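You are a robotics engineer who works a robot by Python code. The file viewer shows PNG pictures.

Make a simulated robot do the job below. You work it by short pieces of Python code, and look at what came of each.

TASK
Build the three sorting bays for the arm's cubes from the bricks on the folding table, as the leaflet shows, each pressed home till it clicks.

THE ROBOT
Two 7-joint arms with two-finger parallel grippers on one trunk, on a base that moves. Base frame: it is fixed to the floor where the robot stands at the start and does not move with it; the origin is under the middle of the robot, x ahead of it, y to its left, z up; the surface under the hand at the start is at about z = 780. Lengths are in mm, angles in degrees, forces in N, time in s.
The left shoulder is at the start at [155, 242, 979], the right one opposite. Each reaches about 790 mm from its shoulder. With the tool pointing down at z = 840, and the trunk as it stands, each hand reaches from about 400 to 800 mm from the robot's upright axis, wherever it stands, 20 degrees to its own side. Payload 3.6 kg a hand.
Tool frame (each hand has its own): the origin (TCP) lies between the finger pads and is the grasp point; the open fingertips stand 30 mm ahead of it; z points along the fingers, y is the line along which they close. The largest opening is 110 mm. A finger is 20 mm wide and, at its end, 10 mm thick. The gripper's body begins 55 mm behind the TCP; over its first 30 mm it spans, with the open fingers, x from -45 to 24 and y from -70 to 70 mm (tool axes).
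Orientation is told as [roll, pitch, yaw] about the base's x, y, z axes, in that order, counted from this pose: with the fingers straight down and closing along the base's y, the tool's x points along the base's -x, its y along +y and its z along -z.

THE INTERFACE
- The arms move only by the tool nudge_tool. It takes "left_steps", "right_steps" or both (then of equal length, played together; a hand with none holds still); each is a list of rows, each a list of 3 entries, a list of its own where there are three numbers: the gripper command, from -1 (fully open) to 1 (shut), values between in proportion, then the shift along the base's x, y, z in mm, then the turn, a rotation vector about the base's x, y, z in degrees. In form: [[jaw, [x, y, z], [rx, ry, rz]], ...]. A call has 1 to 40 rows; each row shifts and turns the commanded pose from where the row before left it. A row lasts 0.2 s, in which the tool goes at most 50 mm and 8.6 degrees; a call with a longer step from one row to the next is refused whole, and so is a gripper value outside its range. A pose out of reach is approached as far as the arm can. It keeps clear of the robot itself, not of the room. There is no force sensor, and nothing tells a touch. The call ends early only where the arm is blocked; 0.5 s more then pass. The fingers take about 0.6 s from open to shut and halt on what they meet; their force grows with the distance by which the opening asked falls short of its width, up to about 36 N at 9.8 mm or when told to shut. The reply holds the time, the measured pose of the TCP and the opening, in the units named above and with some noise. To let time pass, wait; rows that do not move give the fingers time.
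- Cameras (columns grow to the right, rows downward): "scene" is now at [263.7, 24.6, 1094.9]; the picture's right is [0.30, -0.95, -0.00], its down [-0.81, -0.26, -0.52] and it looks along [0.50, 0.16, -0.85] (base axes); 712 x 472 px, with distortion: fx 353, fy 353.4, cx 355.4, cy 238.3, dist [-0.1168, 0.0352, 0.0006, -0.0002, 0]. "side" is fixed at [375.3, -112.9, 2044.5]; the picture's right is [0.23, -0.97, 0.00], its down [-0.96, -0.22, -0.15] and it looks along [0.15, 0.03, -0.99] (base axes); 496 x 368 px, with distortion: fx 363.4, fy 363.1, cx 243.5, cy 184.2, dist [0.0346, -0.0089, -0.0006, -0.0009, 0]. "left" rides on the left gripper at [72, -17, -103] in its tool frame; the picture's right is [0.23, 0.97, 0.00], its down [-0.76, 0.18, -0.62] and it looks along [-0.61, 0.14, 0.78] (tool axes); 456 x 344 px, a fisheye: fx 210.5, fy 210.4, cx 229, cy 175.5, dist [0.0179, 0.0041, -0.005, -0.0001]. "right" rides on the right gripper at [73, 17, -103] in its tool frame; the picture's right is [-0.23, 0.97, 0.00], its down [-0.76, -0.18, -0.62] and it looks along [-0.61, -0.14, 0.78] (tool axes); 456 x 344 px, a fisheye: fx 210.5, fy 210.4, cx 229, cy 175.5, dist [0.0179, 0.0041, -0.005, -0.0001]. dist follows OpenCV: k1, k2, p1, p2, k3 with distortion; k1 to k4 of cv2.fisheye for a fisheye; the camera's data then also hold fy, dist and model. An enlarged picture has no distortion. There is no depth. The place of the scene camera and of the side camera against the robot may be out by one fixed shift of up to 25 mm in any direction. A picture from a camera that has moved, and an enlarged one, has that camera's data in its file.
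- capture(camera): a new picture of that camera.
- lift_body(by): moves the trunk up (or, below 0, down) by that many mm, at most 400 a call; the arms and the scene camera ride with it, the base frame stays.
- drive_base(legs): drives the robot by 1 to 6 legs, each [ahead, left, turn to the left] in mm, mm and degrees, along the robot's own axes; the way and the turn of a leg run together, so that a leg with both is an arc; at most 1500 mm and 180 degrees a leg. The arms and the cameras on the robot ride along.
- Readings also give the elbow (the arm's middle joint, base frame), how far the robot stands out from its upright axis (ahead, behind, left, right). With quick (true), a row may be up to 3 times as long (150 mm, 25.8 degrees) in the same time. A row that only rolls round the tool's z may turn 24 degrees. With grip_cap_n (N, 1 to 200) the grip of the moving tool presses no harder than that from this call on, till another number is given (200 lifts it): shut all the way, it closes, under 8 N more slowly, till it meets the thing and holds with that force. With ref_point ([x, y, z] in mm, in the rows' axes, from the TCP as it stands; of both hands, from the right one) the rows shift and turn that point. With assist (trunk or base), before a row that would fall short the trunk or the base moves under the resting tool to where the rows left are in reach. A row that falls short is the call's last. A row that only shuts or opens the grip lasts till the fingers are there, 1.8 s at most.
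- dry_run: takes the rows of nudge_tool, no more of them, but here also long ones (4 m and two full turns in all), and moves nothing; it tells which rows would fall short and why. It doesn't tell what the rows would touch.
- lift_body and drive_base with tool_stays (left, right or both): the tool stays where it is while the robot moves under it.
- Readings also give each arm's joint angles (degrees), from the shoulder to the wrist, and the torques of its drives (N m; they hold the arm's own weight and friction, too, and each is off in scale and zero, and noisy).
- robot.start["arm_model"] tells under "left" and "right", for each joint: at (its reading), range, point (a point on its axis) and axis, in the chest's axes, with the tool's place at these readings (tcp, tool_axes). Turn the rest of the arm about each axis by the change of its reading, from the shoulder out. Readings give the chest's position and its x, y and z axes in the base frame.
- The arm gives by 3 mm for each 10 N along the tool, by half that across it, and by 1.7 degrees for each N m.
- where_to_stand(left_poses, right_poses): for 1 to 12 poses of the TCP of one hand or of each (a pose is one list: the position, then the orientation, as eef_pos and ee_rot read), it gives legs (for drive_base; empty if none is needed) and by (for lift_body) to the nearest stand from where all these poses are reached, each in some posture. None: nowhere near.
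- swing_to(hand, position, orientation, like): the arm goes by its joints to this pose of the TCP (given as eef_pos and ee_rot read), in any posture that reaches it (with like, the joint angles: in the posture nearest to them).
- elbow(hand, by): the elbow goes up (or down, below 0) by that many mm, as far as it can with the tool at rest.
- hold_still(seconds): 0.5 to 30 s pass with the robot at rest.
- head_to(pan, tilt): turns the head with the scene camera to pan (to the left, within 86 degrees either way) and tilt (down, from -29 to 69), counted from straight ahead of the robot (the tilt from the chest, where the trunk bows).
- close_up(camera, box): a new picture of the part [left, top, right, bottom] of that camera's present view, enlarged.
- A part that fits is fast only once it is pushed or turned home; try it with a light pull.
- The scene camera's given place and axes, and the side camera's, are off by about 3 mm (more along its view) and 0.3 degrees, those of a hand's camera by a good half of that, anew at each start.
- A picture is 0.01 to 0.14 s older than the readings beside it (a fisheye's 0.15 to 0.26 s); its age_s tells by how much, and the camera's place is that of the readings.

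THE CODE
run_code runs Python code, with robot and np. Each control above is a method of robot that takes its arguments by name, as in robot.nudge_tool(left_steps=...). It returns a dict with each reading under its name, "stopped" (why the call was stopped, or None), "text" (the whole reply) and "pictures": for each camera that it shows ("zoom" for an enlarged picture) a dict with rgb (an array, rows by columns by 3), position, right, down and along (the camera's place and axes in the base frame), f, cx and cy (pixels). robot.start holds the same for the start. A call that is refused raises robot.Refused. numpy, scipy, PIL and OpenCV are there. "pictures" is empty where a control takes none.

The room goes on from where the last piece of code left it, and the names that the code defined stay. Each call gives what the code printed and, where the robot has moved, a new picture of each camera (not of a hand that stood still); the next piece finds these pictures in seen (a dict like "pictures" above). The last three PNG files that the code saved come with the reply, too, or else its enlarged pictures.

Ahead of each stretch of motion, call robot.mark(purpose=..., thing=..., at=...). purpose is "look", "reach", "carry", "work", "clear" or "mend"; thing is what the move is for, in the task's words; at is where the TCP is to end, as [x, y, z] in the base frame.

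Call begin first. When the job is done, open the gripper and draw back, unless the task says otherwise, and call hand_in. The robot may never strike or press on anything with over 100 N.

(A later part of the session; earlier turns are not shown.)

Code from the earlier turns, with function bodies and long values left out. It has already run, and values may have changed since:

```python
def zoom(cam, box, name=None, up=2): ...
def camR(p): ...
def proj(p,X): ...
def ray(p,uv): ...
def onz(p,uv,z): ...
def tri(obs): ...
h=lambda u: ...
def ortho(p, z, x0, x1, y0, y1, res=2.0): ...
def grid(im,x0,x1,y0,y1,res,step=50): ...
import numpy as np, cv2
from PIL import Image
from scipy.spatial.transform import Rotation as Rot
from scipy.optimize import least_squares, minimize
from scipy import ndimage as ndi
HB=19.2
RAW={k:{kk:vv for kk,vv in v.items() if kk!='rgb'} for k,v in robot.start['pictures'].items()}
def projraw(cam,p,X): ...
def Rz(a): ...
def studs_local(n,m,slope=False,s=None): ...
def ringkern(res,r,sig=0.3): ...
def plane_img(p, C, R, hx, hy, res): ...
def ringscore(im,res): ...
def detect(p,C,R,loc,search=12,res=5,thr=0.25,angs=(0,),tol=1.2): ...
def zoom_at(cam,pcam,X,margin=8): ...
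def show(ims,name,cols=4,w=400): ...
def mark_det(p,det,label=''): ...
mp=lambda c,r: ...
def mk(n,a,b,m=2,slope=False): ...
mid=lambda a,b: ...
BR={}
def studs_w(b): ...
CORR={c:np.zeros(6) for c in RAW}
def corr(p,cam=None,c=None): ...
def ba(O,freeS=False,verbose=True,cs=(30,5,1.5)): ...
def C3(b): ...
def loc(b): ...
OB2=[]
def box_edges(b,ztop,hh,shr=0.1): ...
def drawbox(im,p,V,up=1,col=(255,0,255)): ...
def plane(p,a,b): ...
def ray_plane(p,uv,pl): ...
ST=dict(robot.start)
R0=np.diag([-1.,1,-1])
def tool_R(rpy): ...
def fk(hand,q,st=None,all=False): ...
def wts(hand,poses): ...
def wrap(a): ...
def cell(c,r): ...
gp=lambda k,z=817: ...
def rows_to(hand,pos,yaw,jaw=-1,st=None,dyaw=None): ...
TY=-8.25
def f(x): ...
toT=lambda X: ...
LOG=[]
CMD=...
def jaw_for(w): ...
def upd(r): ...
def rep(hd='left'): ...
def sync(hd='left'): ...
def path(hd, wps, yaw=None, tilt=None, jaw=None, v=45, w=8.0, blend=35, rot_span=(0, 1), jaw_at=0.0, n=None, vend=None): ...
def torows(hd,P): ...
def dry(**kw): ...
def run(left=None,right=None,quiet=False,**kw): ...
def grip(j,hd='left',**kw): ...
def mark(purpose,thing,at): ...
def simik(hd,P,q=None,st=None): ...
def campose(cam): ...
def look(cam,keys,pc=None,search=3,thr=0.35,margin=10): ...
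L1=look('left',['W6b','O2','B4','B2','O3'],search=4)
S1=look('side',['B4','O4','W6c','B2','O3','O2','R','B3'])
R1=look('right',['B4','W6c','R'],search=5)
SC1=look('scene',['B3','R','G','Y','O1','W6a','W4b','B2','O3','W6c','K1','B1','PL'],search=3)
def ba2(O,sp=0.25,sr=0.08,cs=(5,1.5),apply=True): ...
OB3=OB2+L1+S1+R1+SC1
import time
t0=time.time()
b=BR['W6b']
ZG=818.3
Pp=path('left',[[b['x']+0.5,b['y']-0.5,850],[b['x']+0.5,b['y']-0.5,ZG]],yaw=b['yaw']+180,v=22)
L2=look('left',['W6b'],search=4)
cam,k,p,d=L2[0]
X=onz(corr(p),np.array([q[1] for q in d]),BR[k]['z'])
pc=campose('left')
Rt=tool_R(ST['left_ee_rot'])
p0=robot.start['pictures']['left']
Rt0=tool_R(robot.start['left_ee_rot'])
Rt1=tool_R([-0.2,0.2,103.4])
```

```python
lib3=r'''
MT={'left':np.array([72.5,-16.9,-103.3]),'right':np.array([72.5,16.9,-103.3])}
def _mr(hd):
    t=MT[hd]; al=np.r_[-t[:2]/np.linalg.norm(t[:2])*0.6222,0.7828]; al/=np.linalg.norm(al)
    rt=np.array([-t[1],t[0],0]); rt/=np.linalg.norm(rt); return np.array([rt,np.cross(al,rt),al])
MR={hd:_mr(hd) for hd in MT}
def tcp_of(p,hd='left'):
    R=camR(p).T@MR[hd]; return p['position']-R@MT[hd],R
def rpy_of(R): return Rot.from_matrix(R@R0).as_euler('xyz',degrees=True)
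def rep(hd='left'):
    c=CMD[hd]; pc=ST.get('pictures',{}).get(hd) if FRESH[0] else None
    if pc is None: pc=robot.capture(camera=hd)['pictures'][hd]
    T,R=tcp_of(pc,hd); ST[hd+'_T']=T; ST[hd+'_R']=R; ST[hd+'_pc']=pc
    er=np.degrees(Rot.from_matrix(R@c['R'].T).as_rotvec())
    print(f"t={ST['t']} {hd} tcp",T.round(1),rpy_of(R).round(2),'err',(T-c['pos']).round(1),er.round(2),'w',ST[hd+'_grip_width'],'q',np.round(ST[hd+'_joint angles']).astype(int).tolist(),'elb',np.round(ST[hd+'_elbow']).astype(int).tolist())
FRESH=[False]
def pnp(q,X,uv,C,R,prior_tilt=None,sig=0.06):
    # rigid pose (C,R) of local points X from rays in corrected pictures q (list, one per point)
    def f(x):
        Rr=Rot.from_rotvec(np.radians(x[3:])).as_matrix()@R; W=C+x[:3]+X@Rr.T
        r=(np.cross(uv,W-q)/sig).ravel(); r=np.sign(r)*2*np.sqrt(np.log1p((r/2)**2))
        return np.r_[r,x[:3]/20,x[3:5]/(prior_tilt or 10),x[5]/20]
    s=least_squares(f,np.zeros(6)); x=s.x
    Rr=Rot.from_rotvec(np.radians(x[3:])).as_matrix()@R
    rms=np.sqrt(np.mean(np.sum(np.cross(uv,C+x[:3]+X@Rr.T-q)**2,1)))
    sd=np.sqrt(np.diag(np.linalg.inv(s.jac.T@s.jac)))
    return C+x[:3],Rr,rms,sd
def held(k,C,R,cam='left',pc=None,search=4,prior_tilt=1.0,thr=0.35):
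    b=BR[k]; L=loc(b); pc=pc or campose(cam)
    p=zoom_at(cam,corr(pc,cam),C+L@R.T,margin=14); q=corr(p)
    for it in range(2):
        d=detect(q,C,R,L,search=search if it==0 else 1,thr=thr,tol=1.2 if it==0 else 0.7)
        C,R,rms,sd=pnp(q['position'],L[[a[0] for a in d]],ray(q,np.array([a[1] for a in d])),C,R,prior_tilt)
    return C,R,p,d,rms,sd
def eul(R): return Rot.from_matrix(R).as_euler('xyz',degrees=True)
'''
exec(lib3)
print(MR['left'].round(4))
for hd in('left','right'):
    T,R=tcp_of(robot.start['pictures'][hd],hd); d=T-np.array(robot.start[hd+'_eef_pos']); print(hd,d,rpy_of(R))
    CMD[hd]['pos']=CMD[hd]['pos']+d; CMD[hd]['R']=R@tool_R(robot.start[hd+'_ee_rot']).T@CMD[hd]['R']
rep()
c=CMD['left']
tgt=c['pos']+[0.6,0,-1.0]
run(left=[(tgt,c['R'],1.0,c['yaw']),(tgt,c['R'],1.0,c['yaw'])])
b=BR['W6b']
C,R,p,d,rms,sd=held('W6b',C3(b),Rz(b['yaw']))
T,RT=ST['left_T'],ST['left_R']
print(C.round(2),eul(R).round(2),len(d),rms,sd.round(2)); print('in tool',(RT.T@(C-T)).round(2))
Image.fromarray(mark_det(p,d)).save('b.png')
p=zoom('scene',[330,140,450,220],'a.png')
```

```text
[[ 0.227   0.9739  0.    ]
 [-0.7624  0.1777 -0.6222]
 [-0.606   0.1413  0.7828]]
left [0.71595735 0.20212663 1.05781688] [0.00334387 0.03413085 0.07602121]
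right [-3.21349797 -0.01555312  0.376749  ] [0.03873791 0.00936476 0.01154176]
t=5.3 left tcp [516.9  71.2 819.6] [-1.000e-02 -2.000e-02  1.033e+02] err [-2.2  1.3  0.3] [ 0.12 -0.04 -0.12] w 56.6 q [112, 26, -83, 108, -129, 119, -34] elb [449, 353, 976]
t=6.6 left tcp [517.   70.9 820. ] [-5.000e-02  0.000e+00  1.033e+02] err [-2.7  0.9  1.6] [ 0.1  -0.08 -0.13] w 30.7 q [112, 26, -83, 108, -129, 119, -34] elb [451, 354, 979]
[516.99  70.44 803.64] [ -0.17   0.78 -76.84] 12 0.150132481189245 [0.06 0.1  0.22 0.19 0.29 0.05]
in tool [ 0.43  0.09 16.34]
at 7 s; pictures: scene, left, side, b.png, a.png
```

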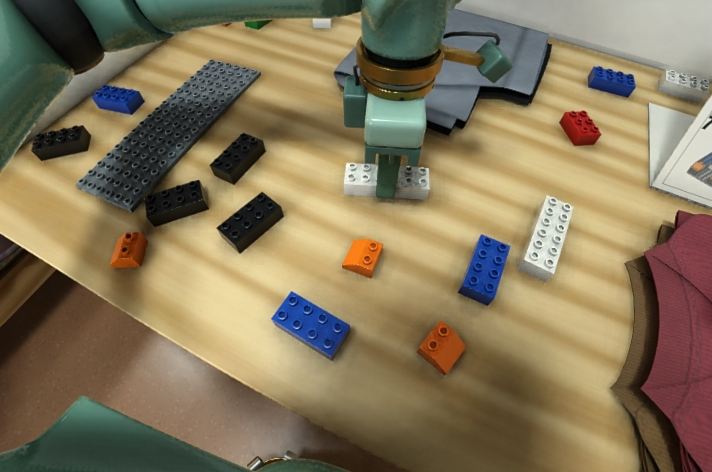

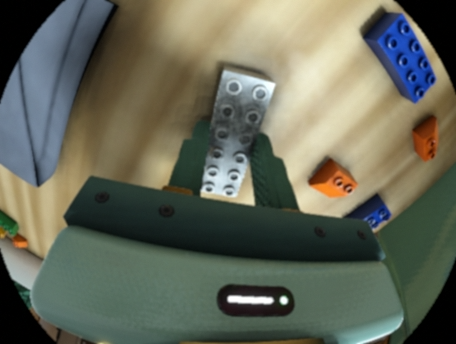

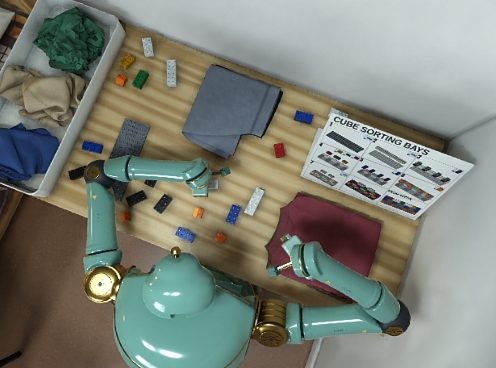

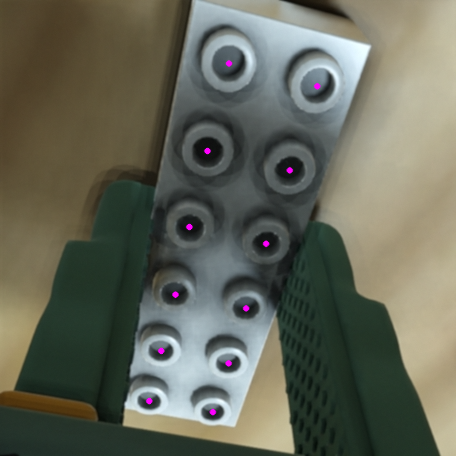

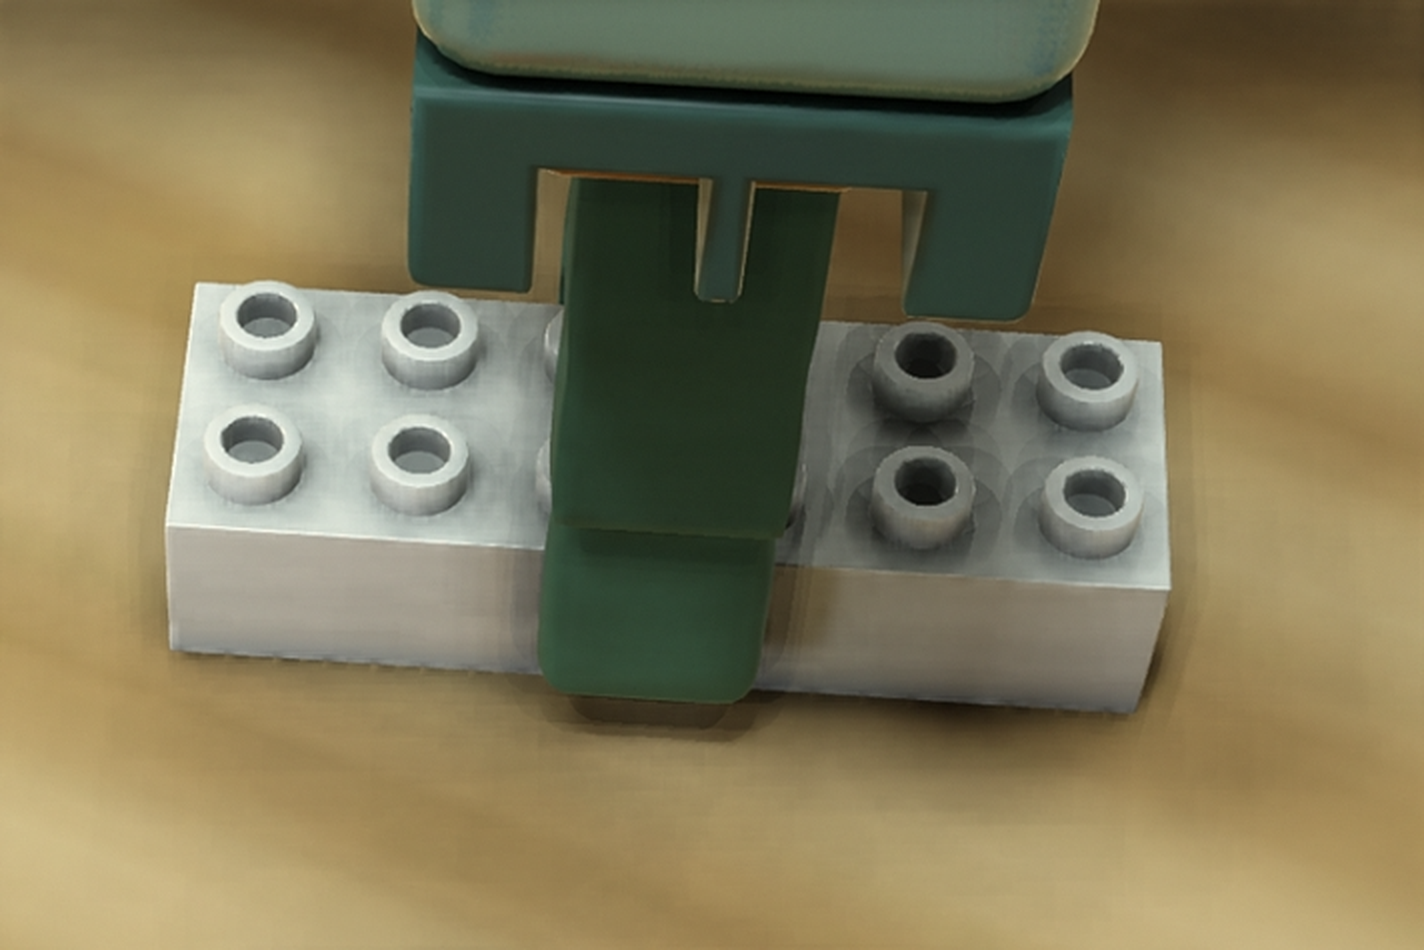

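```python
lib4=r'''
def refine(p,C,R,det,ri=2.95,ro=4.65,dbg=None):
    g=np.sqrt(p['rgb'].astype(np.float32).sum(-1)/3+2); out=[]
    th=np.linspace(0,2*np.pi,72,endpoint=False); rr=np.arange(1.6,5.9,0.05)
    dirs=np.cos(th)[:,None]*R[:,0]+np.sin(th)[:,None]*R[:,1]; n=R[:,2]
    for k,uv,s in det:
        d=ray(p,uv); X=p['position']+d*((C-p['position'])@n)/(d@n)
        for it in range(2):
            u=proj(p,X+dirs[:,None,:]*rr[None,:,None]).astype(np.float32)
            prof=cv2.remap(g,u[...,0],u[...,1],cv2.INTER_CUBIC,borderMode=cv2.BORDER_REPLICATE)
            gr=ndi.gaussian_filter1d(ndi.gaussian_filter1d(prof,2.2,axis=1,order=1),0.7,axis=0,mode='wrap')/0.05
            m=np.abs(rr-ri)<(0.55 if it==0 else 0.35); t=gr[:,m]; i=t.argmax(1); v=t.max(1); ok=(i>0)&(i<t.shape[1]-1)&(v>0)
            ii=np.clip(i,1,t.shape[1]-2); a=np.arange(len(th)); den=t[a,ii-1]-2*t[a,ii]+t[a,ii+1]
            r=rr[m][ii]+0.05*np.clip(0.5*(t[a,ii-1]-t[a,ii+1])/(den-1e-9),-1,1)
            if ok.sum()<25: break
            w=ok*np.minimum(v/np.median(v[ok]),1.0); A=np.c_[np.cos(th),np.sin(th),np.ones_like(th)]; ww=w.copy()
            for j in range(5):
                x=np.linalg.solve(A.T@(A*ww[:,None])+np.diag([0.01,0.01,6]),A.T@(ww*(r-ri))); e=r-ri-A@x; ww=w/(1+(e/0.07)**2)
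            X=X+x[0]*R[:,0]+x[1]*R[:,1]
        else:
            if dbg is not None: dbg.append((k,x[2]+ri,ww.sum()/72))
            if ww.sum()/72>0.3: out.append((k,proj(p,X),s))
    return out
def held(k,C,R,cam='left',pc=None,search=4,prior_tilt=1.0,thr=0.3,p=None,L=None):
    L=loc(BR[k]) if L is None else L
    if p is None:
        pc=pc or campose(cam); p=zoom_at(cam,corr(pc,cam),C+L@R.T,margin=14)
    q=corr(p)
    for it in range(2):
        d=detect(q,C,R,L,search=search if it==0 else 1,thr=thr,tol=1.2 if it==0 else 0.7)
        d=refine(q,C,R,d)
        C,R,rms,sd=pnp(q['position'],L[[a[0] for a in d]],ray(q,np.array([a[1] for a in d])),C,R,prior_tilt)
    return C,R,p,d,rms,sd
'''
exec(lib4)
C,R,p,d,rms,sd=held('W6b',C3(b),Rz(b['yaw']),prior_tilt=5)
dbg=[]; refine(corr(p),C,R,d,dbg=dbg); print(np.round(dbg,2).tolist())
print(C.round(2),eul(R).round(2),len(d),rms,sd.round(2)); print('in tool',(RT.T@(C-T)).round(2))
im,ok,nx,ny=plane_img(corr(p),C,R,56,24,14)
for l in loc(b):
    for r_ in(2.95,4.65): cv2.circle(im,(int((l[0]*14+nx)*8),int((l[1]*14+ny)*8)),int(r_*14*8),(255,0,255),1,cv2.LINE_AA,3)
Image.fromarray(im).save('a.png')
C2,R2,p2_,d2,rms,sd=held('W6b',C3(b),Rz(b['yaw']),cam='scene',prior_tilt=5); print(C2.round(2),eul(R2).round(2),len(d2),rms,sd.round(2))
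```

```text
[[0.0, 2.83, 0.64], [1.0, 2.84, 0.62], [2.0, 2.86, 0.71], [3.0, 2.88, 0.63], [4.0, 2.9, 0.69], [5.0, 2.89, 0.63], [6.0, 2.83, 0.66], [7.0, 2.87, 0.55], [8.0, 2.85, 0.62], [9.0, 2.87, 0.77], [10.0, 2.95, 0.78], [11.0, 2.91, 0.81]]
[517.14  70.25 804.26] [ 1.900e-01  3.000e-02 -7.685e+01] 12 0.044111005395770654 [0.05 0.09 0.18 0.16 0.25 0.04]
in tool [ 6.600e-01 -1.000e-02  1.572e+01]
[518.56  69.66 804.51] [  0.14  -0.12 -76.82] 8 0.02941005752776397 [0.18 0.04 0.2  0.18 0.23 0.15]
at 7 s; pictures: a.png
```

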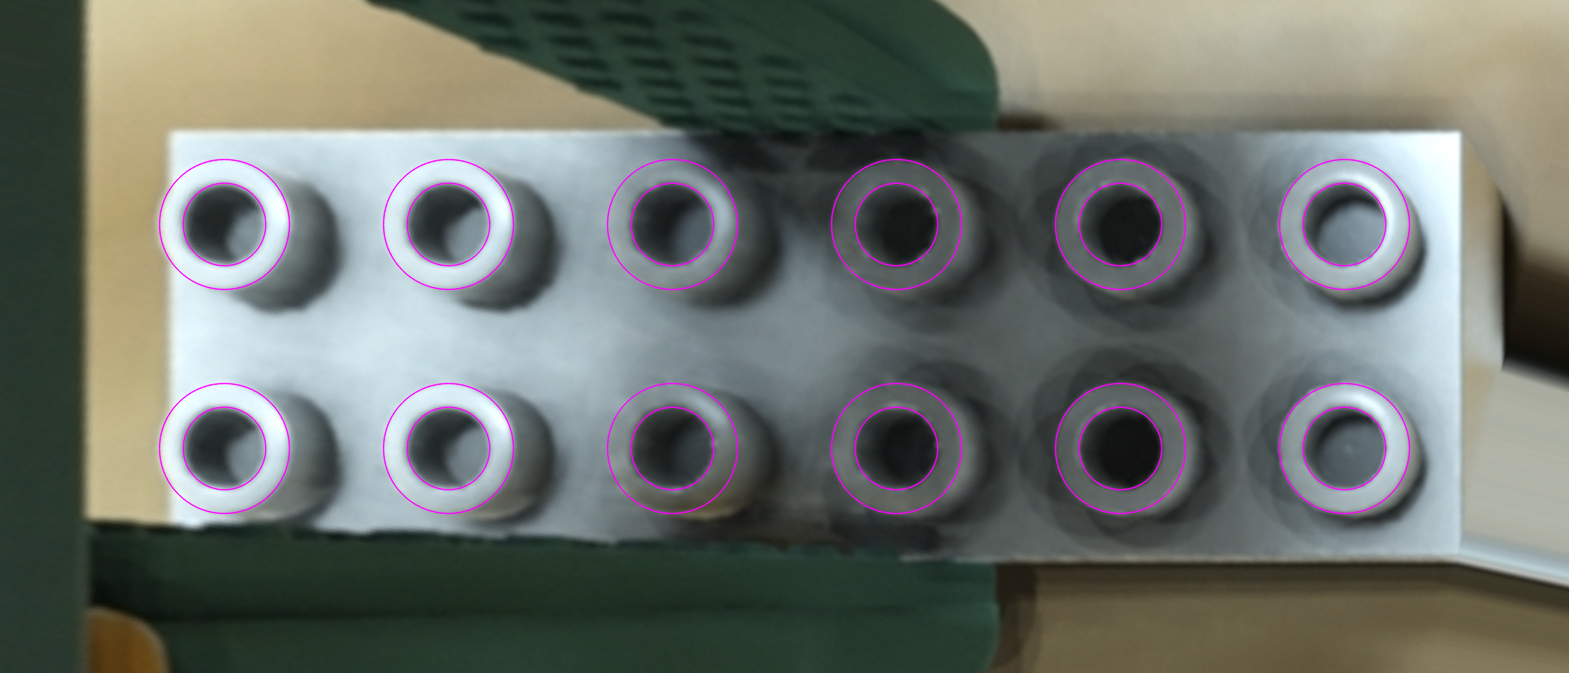

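```python
lib5=r'''
RT_=Rz(TY)
BOX={'table':([242,-600,740],[970,1000,781]),'tray':([230,622,780],[940,1000,868]),'clothes':([240,645,780],[930,1000,915]),'back':([1005,-900,0],[1200,1500,2500]),'side':([-900,-900,0],[1200,-635,2500]),'jeans':([620,10,780],[950,290,815]),'shirt':([280,-500,780],[610,-150,815])}
for i in range(8): BOX['leaf%d'%i]=([652+19*i,-580,780],[652+19*(i+1)+4,-158,784+32.3*(i+1)])
def spheres(hd,q,st=None,hand=True):
    T,R,pts,ax=fk(hd,q,st,True); P=[]
    for a,b,r in((pts[1],pts[3],52),(pts[3],pts[5],48),(pts[5],pts[6],50)):
        for t in np.linspace(0,1,8): P.append([*(a+(b-a)*t),r])
    P.append([*(pts[5]+35*np.cross(ax[6],np.cross(ax[5],ax[6]))*(1 if hd=='left' else -1)),50])
    if hand:
        P.append([*(T+R@(MT[hd]*[1.1,1.1,1.1])),22])
        for y in(-55,0,55):
            for x in(-30,10): P.append([*(T+R@[x,y,-70]),15]); P.append([*(T+R@[x,y,-100]),15])
    return np.array(P)
def clear(hd,q,st=None):
    P=spheres(hd,q,st); X=P[:,:3]@RT_; out={}
    for k,(lo,hi) in BOX.items():
        d=np.linalg.norm(np.maximum(np.maximum(lo-X,X-hi),0),axis=1)-P[:,3]; kk=k.rstrip('0123456789')
        out[kk]=min(out.get(kk,1e9),d.min())
    return out
def check(hd,P,q=None,st=None,dr=True):
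    o=simik(hd,P,q,st); cl=[clear(hd,a[0],st) for a in o]
    m={k:int(min(c[k] for c in cl)) for k in cl[0]}
    print(len(P),'rows; end q',o[-1][0].round().astype(int).tolist(),'maxerr',round(max(a[1] for a in o),1),'elb',o[-1][2][3].round().astype(int).tolist(),'clear',{k:v for k,v in m.items() if v<80}, dry(**{hd:P})[:250] if dr else '')
    return o[-1][0]
def seat(c,r,layer):
    b=BR['PL']; return np.r_[cell(c,r),b['z']+HB*layer]
'''
exec(lib5)
GRASP=(RT.T@(C-T),RT.T@R)
yaw=BR['PL']['yaw']+180
tg=seat(2.5,0.5,1)+[0,0,4.5+3.5]-tool_R([0,0,yaw])@GRASP[0]; print(tg)
c=CMD['left']
Pp=path('left',[c['pos']+[0,0,60],tg+[0,0,45],tg],yaw=yaw,rot_span=(0.08,0.9),blend=30)
check('left',Pp); print(np.round([q[0] for q in Pp]))
```

```text
[446.79962126 414.8961254  834.59903536]
14 rows; end q [110, 88, -78, 122, -127, 121, -12] maxerr 0.2 elb [196, 553, 982] clear {'clothes': 66} every row is in reach
[[520.  70. 829.]
 [519.  71. 860.]
 [512. 104. 878.]
 [504. 142. 879.]
 [498. 175. 879.]
 [491. 205. 879.]
 [485. 235. 879.]
 [479. 264. 879.]
 [472. 295. 879.]
 [465. 328. 879.]
 [457. 367. 879.]
 [448. 407. 874.]
 [447. 415. 845.]
 [447. 415. 835.]]
at 7 s; pictures: scene, side
```

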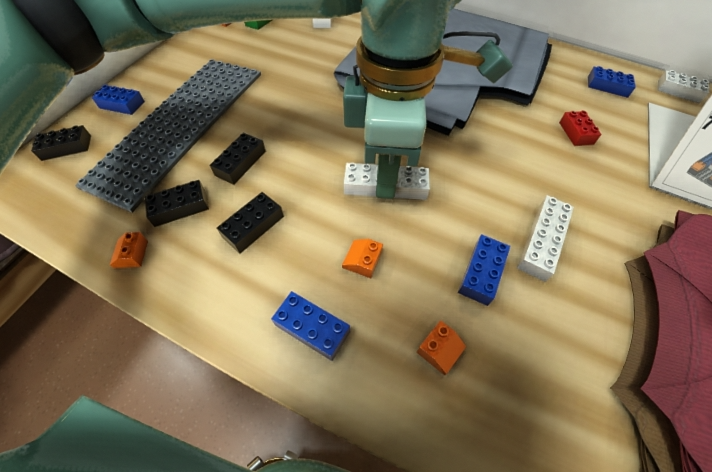

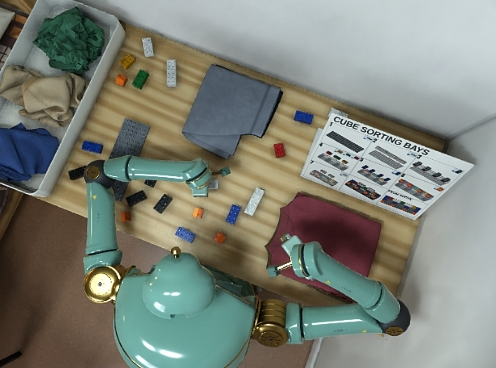

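```python
lib6=r'''
def plate_in(cam,pc,around,rad=75,search=4,hide=None,prior_tilt=0.3,p=None,extra=()):
    # pose of the plate's stud grid as this camera sees it
    b=BR['PL']; L=loc(b); C=C3(b); R=Rz(b['yaw']); W=C+L@R.T
    m=np.linalg.norm(W[:,:2]-around[:2],axis=1)<rad
    if hide is not None: m&=~hide
    if p is None: p=zoom_at(cam,corr(pc,cam),W[m],margin=6)
    c0=L[m].mean(0)
    C1,R1,p,d,rms,sd=held('PL',C+R@c0,R,cam=cam,search=search,prior_tilt=prior_tilt,p=p,L=L[m]-c0,thr=0.4)
    return C1-R1@c0,R1,p,d,rms,sd
def rel(Cb,Rb,Cp,Rp,c,r,layer):
    t=Rp.T@(Cb-Cp)-np.array([(c-8.5)*16,(2.5-r)*16,HB*layer]); e=eul(Rp.T@Rb); 
    a=Rp.T@Rb[:,2]
    return t,np.array([-np.degrees(a[1]),np.degrees(a[0]),(e[2]+45)%90-45])
'''
exec(lib6)
mark('carry','white 2x6 brick',tg)
run(left=Pp)
T,RT=ST['left_T'],ST['left_R']
ims=[]
for cam in('left','scene'):
    pc=campose(cam)
    Cb,Rb,p,d,rms,sd=held('W6b',T+RT@GRASP[0],RT@GRASP[1],cam=cam,pc=pc); ims.append(mark_det(p,d))
    print(cam,'brick',Cb.round(2),eul(Rb).round(2),len(d),round(rms,3),sd.round(2),'in tool',(RT.T@(Cb-T)).round(2))
    Cp,Rp,p,d,rms,sd=plate_in(cam,pc,Cb,rad=95); ims.append(mark_det(p,d))
    print(cam,'plate',Cp.round(2),eul(Rp).round(2),len(d),round(rms,3),sd.round(2))
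    print('rel',[v.round(2) for v in rel(Cb,Rb,Cp,Rp,2.5,0.5,1)])
show(ims,'a.png',2,700)
```

```text
t=9.8 left tcp [443.1 412.6 832.4] [ 4.0000e-02 -3.6000e-01  1.7459e+02] err [-3.7 -2.3 -2.2] [ 0.09  0.33 -0.14] w 30.7 q [107, 88, -76, 123, -127, 121, -12] elb [194, 552, 985]
left brick [443.56 412.48 816.69] [ 0.22  0.37 -5.56] 12 0.029 [0.1  0.02 0.18 0.25 0.15 0.04] in tool [ 0.6   0.05 15.68]
left plate [539.97 372.38 787.66] [ 0.17  0.25 -5.59] 23 0.06 [0.02 0.03 0.09 0.11 0.09 0.02]
rel [array([-3.98, -1.39,  9.3 ]), array([0.05, 0.12, 0.03])]
scene brick [443.9  413.73 818.56] [ 0.09  0.33 -5.4 ] 9 0.019 [0.2  0.41 0.3  0.17 0.1  0.13] in tool [ 0.8  -1.22 13.81]
scene plate [540.32 373.8  791.78] [ 0.02 -0.04 -5.4 ] 37 0.025 [0.08 0.13 0.12 0.04 0.03 0.02]
rel [array([-3.74, -1.31,  7.64]), array([0.08, 0.37, 0.  ])]
at 10 s; pictures: scene, left, side, a.png
```

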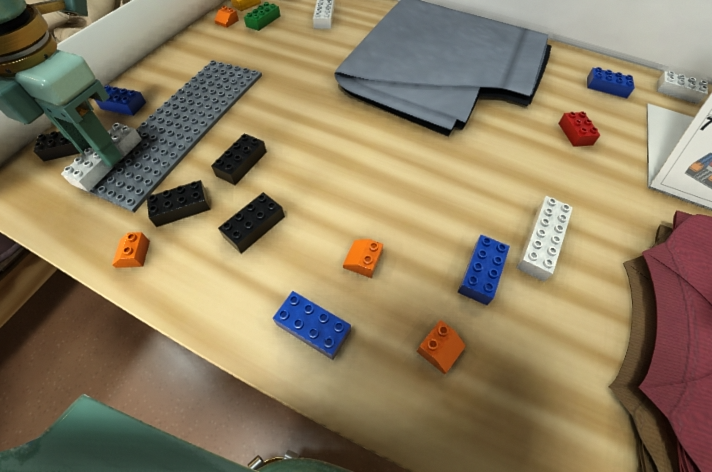

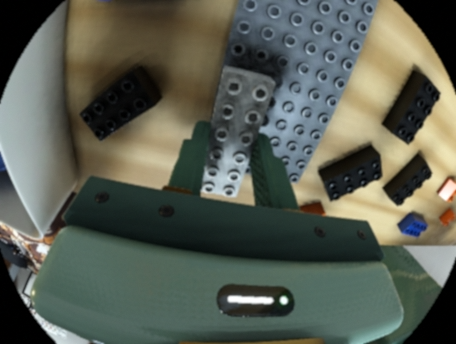

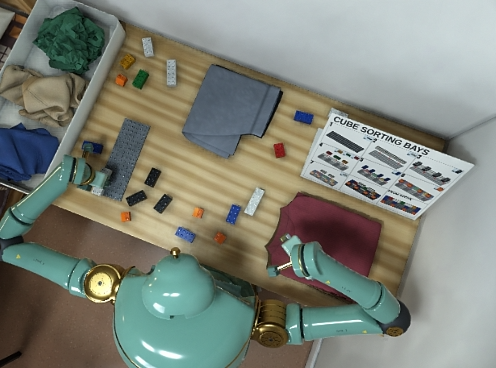

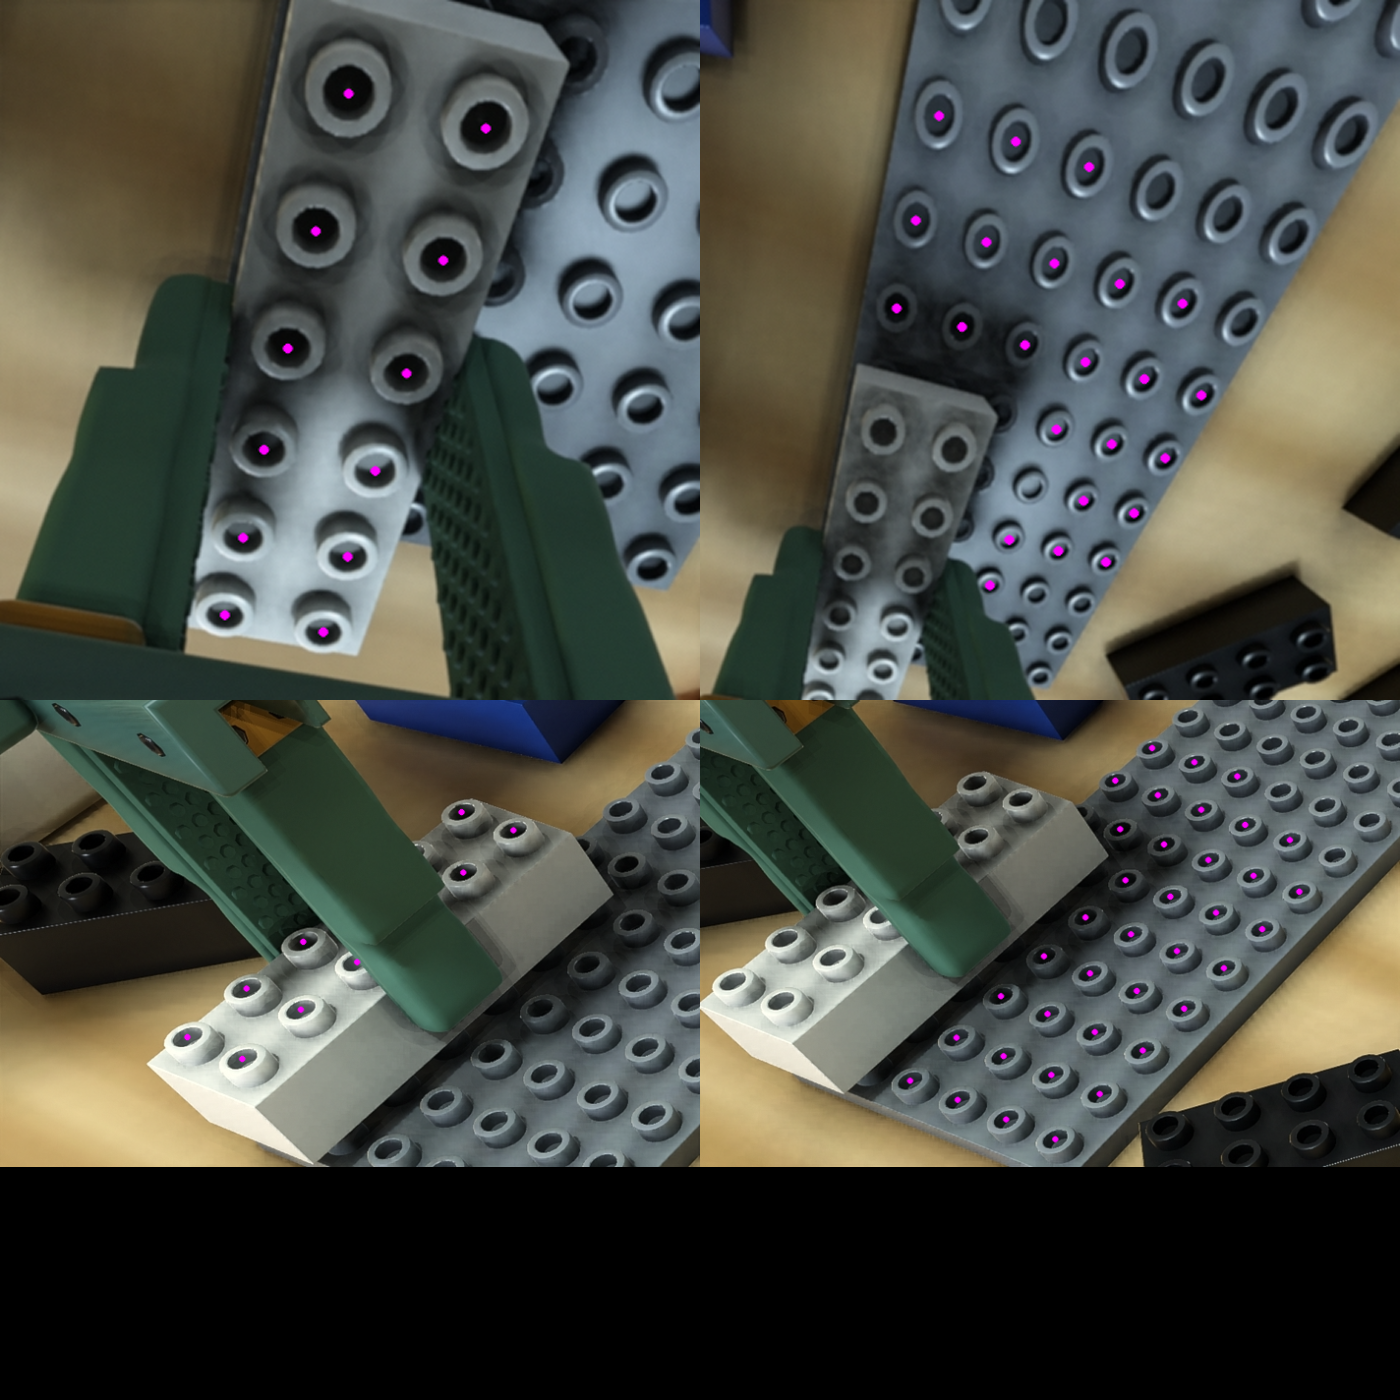

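```python
def measure(k,c,r,layer,cams=('left','scene'),rad=95,save=True,hide=None,G=None):
    G=G or GRASP; T,RT=tcp_of(campose('left')); ims=[]; out={}
    for cam in cams:
        pc=campose(cam)
        try:
            Cb,Rb,p,d,rms,sd=held(k,T+RT@G[0],RT@G[1],cam=cam,pc=pc); ims.append(mark_det(p,d))
            Cp,Rp,p2,d2,rms2,sd2=plate_in(cam,pc,Cb,rad=rad,hide=hide); ims.append(mark_det(p2,d2))
        except Exception as e:
            print(cam,'failed',repr(e)); continue
        t,a=rel(Cb,Rb,Cp,Rp,c,r,layer); out[cam]=(t,a,Cb,Rb,Cp,Rp)
        print(f"{cam}: rel {t.round(2)} ang {a.round(2)} | brick n={len(d)} rms={rms:.2f} in tool {(RT.T@(Cb-T)).round(2)} | plate n={len(d2)} rms={rms2:.2f} {Cp.round(2)} {eul(Rp).round(2)} age {p['age_s']}")
    if save and ims: show(ims,'a.png',len(ims),400)
    return out
np.set_printoptions(suppress=True)
rep()
M=measure('W6b',2.5,0.5,1)
```

```text
t=9.8 left tcp [443.1 412.6 832.4] [  0.04  -0.36 174.59] err [-3.7 -2.3 -2.2] [ 0.09  0.33 -0.14] w 30.7 q [107, 88, -76, 123, -127, 121, -12] elb [194, 552, 985]
left: rel [-3.95 -1.42  9.4 ] ang [0.11 0.15 0.02] | brick n=12 rms=0.03 in tool [ 0.61  0.05 15.67] | plate n=24 rms=0.06 [539.97 372.39 787.7 ] [ 0.1   0.2  -5.58] age 0.193
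scene: rel [-3.73 -1.3   7.63] ang [0.08 0.37 0.  ] | brick n=9 rms=0.02 in tool [ 0.8  -1.23 13.81] | plate n=37 rms=0.03 [540.32 373.79 791.78] [ 0.01 -0.04 -5.4 ] age 0.113
at 10 s; pictures: a.png
```

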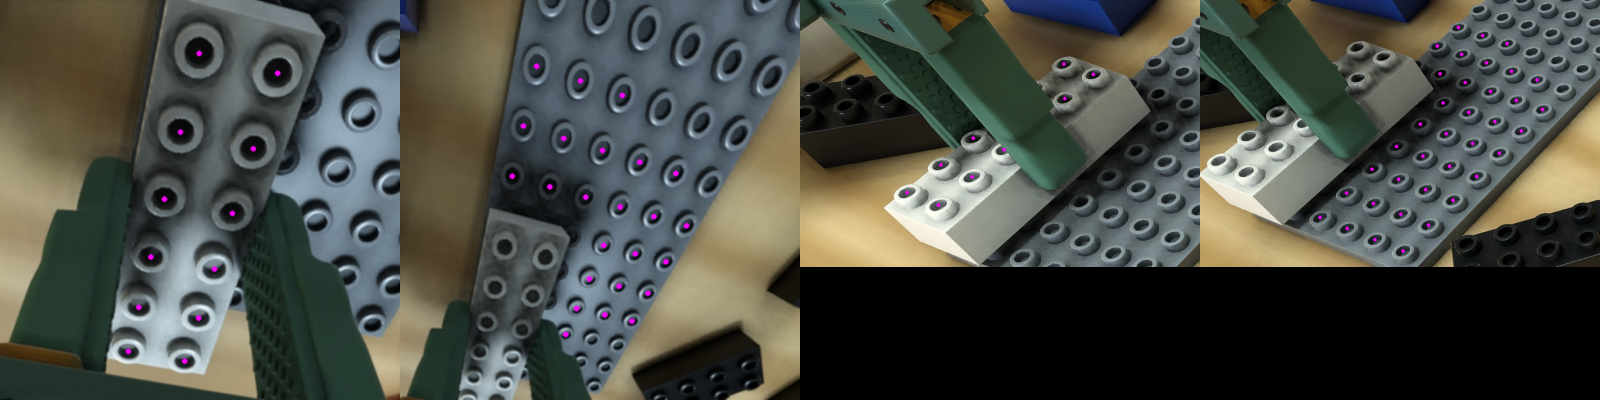

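```python
mark('carry','white 2x6 brick',tg)
upd(robot.hold_still(seconds=0.5)); rep()
M=measure('W6b',2.5,0.5,1)
```

```text
t=10.3 left tcp [443.1 412.1 833.5] [ -0.    -0.36 174.53] err [-3.7 -2.8 -1.1] [ 0.13  0.32 -0.2 ] w 30.7 q [107, 88, -76, 123, -127, 121, -12] elb [194, 552, 985]
left: rel [-4.16 -1.39  7.76] ang [-0.01 -0.14 -0.04] | brick n=12 rms=0.03 in tool [ 0.59  0.05 15.65] | plate n=24 rms=0.07 [540.05 371.93 789.83] [ 0.29  0.49 -5.57] age 0.202
scene: rel [-4.15 -1.68  7.92] ang [ 0.02  0.33 -0.01] | brick n=10 rms=0.04 in tool [ 0.32 -1.39 14.57] | plate n=37 rms=0.02 [540.3  373.81 791.83] [ 0.01 -0.04 -5.4 ] age 0.089
at 10 s; pictures: scene, side, a.png
```

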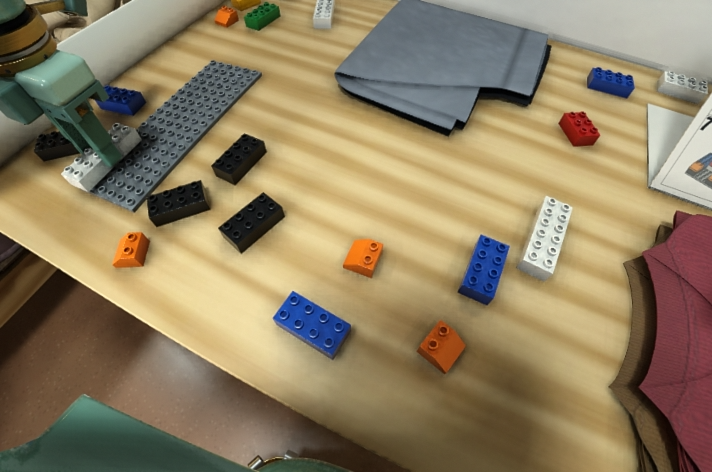

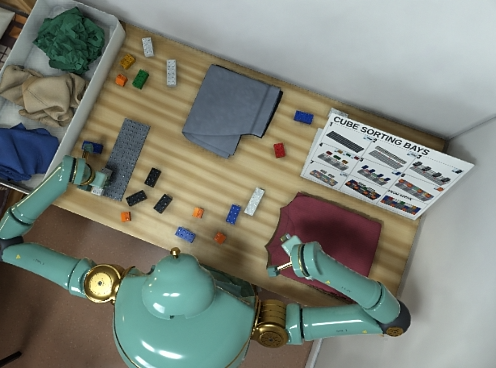

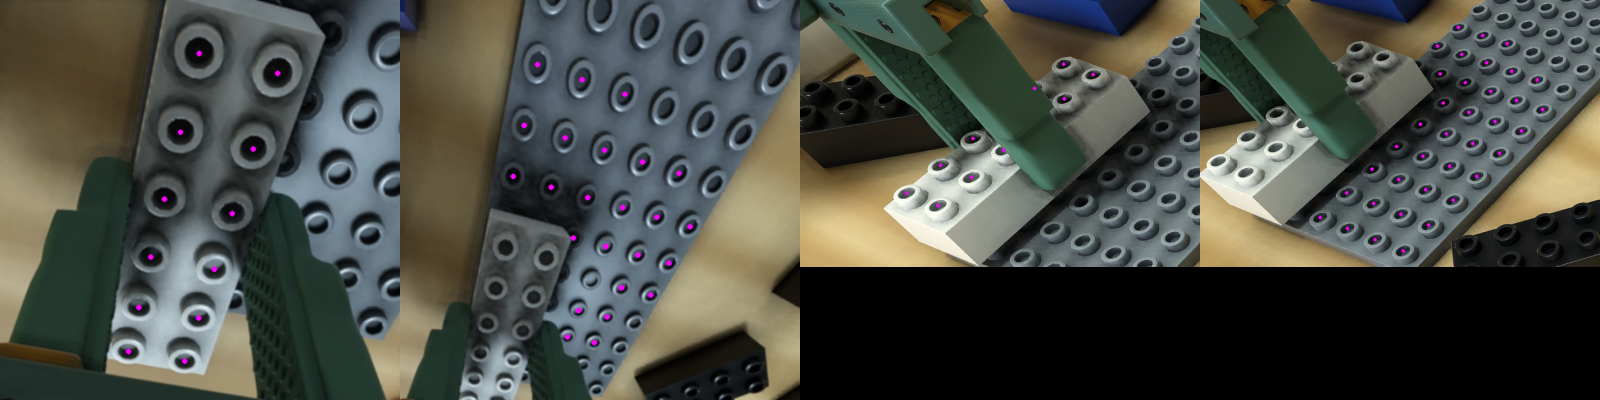

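```python
def nudge(du,dyaw=0,dtilt=(0,0),n=1,settle=2,jaw=None,frame='plate',**kw):
    c=CMD['left']; Rp=Rz(BR['PL']['yaw']) if frame=='plate' else np.eye(3)
    d=Rp@np.array(du,float); rv=Rp@np.array([dtilt[0],dtilt[1],dyaw],float); P=[]
    piv=c['R']@np.array([0,0,36.])
    for i in range(1,n+1):
        Q=Rot.from_rotvec(np.radians(rv*i/n)).as_matrix()
        P.append((c['pos']+d*i/n+piv-Q@piv,Q@c['R'],c['jaw'] if jaw is None else jaw,c['yaw']+dyaw*i/n))
    return run(left=P+[P[-1]]*settle,**kw)
mark('carry','white 2x6 brick',CMD['left']['pos']+[4,1,-2])
nudge([4.15,1.5,-2.0])
M=measure('W6b',2.5,0.5,1)
```

```text
t=11.0 left tcp [447.9 414.  831.6] [ -0.08  -0.26 174.56] err [-3.2 -2.  -1. ] [ 0.2   0.22 -0.17] w 30.7 q [107, 88, -76, 122, -127, 121, -12] elb [197, 554, 984]
left: rel [ 1.8  -0.61  6.31] ang [ 0.13  0.01 -0.1 ] | brick n=12 rms=0.03 in tool [ 0.59  0.05 15.66] | plate n=22 rms=0.08 [539.04 373.81 789.91] [ 0.21  0.25 -5.48] age 0.191
scene: rel [ 1.75 -0.5   6.06] ang [ 0.12  0.25 -0.19] | brick n=9 rms=0.02 in tool [ 1.39 -0.13 14.43] | plate n=38 rms=0.03 [540.09 373.81 792.02] [ 0.02 -0.07 -5.41] age 0.111
at 11 s; pictures: scene, left, side, a.png
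```

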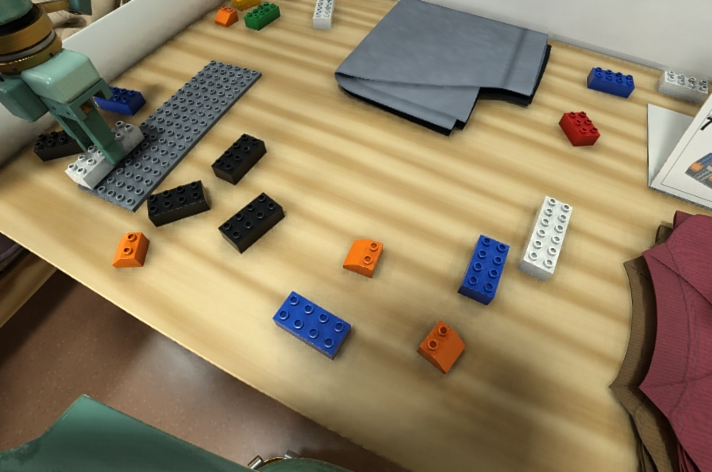

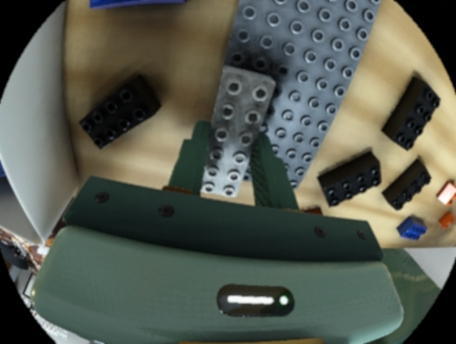

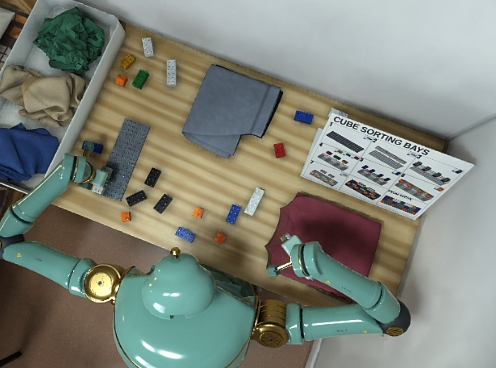

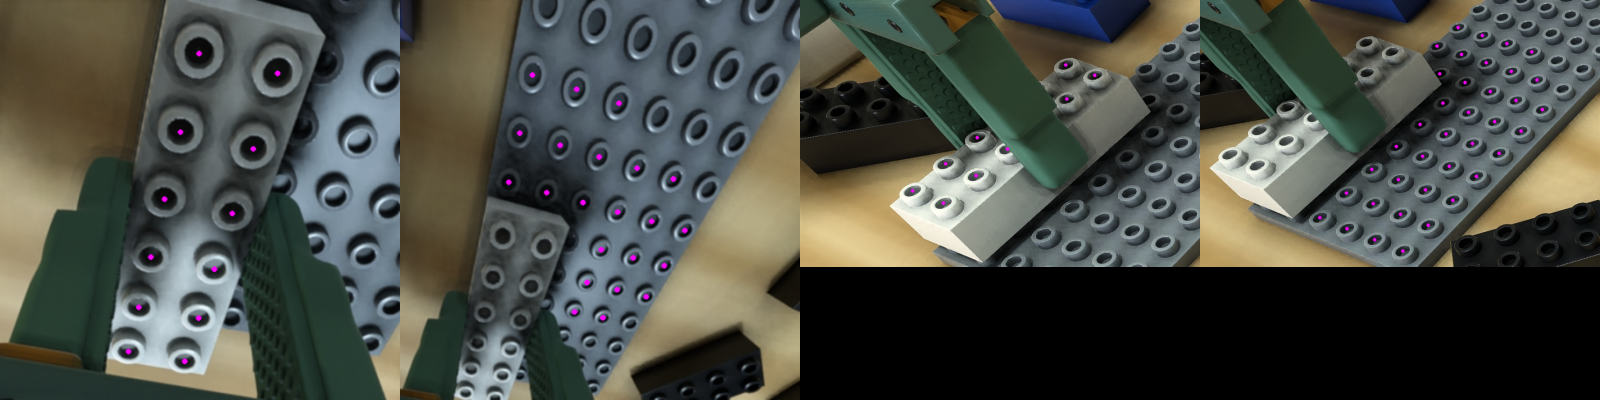

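```python
upd(robot.hold_still(seconds=0.5)); rep()
M=measure('W6b',2.5,0.5,1,save=False)
for l in LOG[-12:]:
    if 'left_joint angles' in l: print(l['t'],l['left_eef_pos'],l['left_joint angles'],l['chest position'],l['left_joint torques'])
Image.fromarray(np.zeros((8,8,3),np.uint8)).save('a.png')
```

```text
t=11.5 left tcp [447.9 414.  831.4] [ -0.07  -0.29 174.58] err [-3.1 -2.  -1.2] [ 0.19  0.24 -0.15] w 30.7 q [107, 88, -76, 122, -127, 121, -12] elb [196, 552, 982]
left: rel [ 1.28 -0.5   6.46] ang [ 0.15 -0.13 -0.03] | brick n=12 rms=0.03 in tool [ 0.6   0.05 15.64] | plate n=24 rms=0.09 [539.5  373.53 789.35] [ 0.2   0.41 -5.54] age 0.201
scene: rel [ 1.54 -0.27  6.09] ang [ 0.07  0.19 -0.18] | brick n=9 rms=0.02 in tool [ 1.36 -0.37 14.44] | plate n=38 rms=0.03 [540.32 373.78 791.76] [ 0.01 -0.04 -5.4 ] age 0.087
10.3 [440.9, 413.3, 834.1] [107.4, 88.4, -76.2, 123.2, -126.6, 120.9, -11.9] [136.7, 0.7, 987.8] [7.78, 0.37, 6.68, -0.56, -0.02, 0.05, -0.03]
11.0 [447.6, 413.8, 832.6] [107.1, 87.5, -76.3, 122.0, -126.8, 120.6, -12.1] [136.6, 0.7, 987.8] [7.38, 0.98, 6.81, -0.22, 0.01, -0.02, 0.05]
11.5 [447.6, 413.8, 832.4] [107.1, 87.6, -76.3, 122.0, -126.8, 120.7, -12.1] [136.7, 0.7, 987.8] [7.48, 0.98, 6.72, -0.53, -0.02, 0.08, -0.01]
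at 12 s; pictures: scene, side, a.png
```

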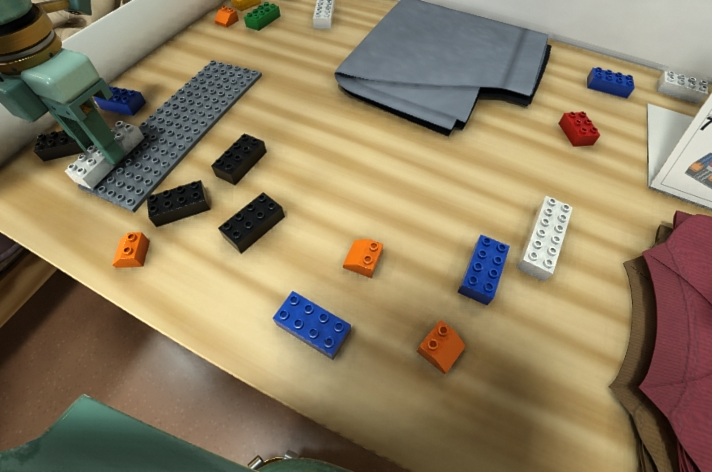

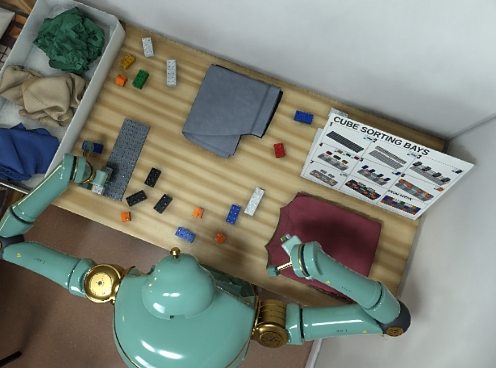

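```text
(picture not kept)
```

```python
nudge([-1.3,0.35,-1.0],dyaw=0.1,settle=3)
M=measure('W6b',2.5,0.5,1)
pc=campose('left'); t,a,Cb,Rb,Cp,Rp=M['left']
p=zoom_at('left',corr(pc,'left'),studs_w(BR['PL'])[:54],margin=4)
c0=Cp+Rp@np.array([-70,0,0])
im,ok,nx,ny=plane_img(corr(p),c0,Rp,76,50,10)
for l in loc(BR['PL']):
    for r_ in(2.9,): cv2.circle(im,(int(((l[0]+70)*10+nx)*8),int((l[1]*10+ny)*8)),int(r_*10*8),(255,0,255),1,cv2.LINE_AA,3)
Image.fromarray(im).save('b.png')
```

```text
t=12.4 left tcp [446.1 415.3 832.1] [ -0.02  -0.31 174.42] err [-3.7 -1.2  0.5] [ 0.15  0.27 -0.41] w 30.7 q [107, 88, -76, 122, -127, 120, -12] elb [193, 552, 983]
left: rel [-0.02  1.17  5.83] ang [ 0.15 -0.15 -0.03] | brick n=12 rms=0.03 in tool [ 0.59  0.05 15.65] | plate n=25 rms=0.06 [538.7  372.77 790.57] [ 0.12  0.46 -5.69] age 0.189
scene: rel [0.17 1.17 5.63] ang [ 0.03  0.27 -0.07] | brick n=9 rms=0.01 in tool [ 1.95 -0.71 15.46] | plate n=37 rms=0.02 [540.37 373.8  791.86] [ 0.02 -0.05 -5.4 ] age 0.109
at 12 s; pictures: scene, side, a.png, b.png
```

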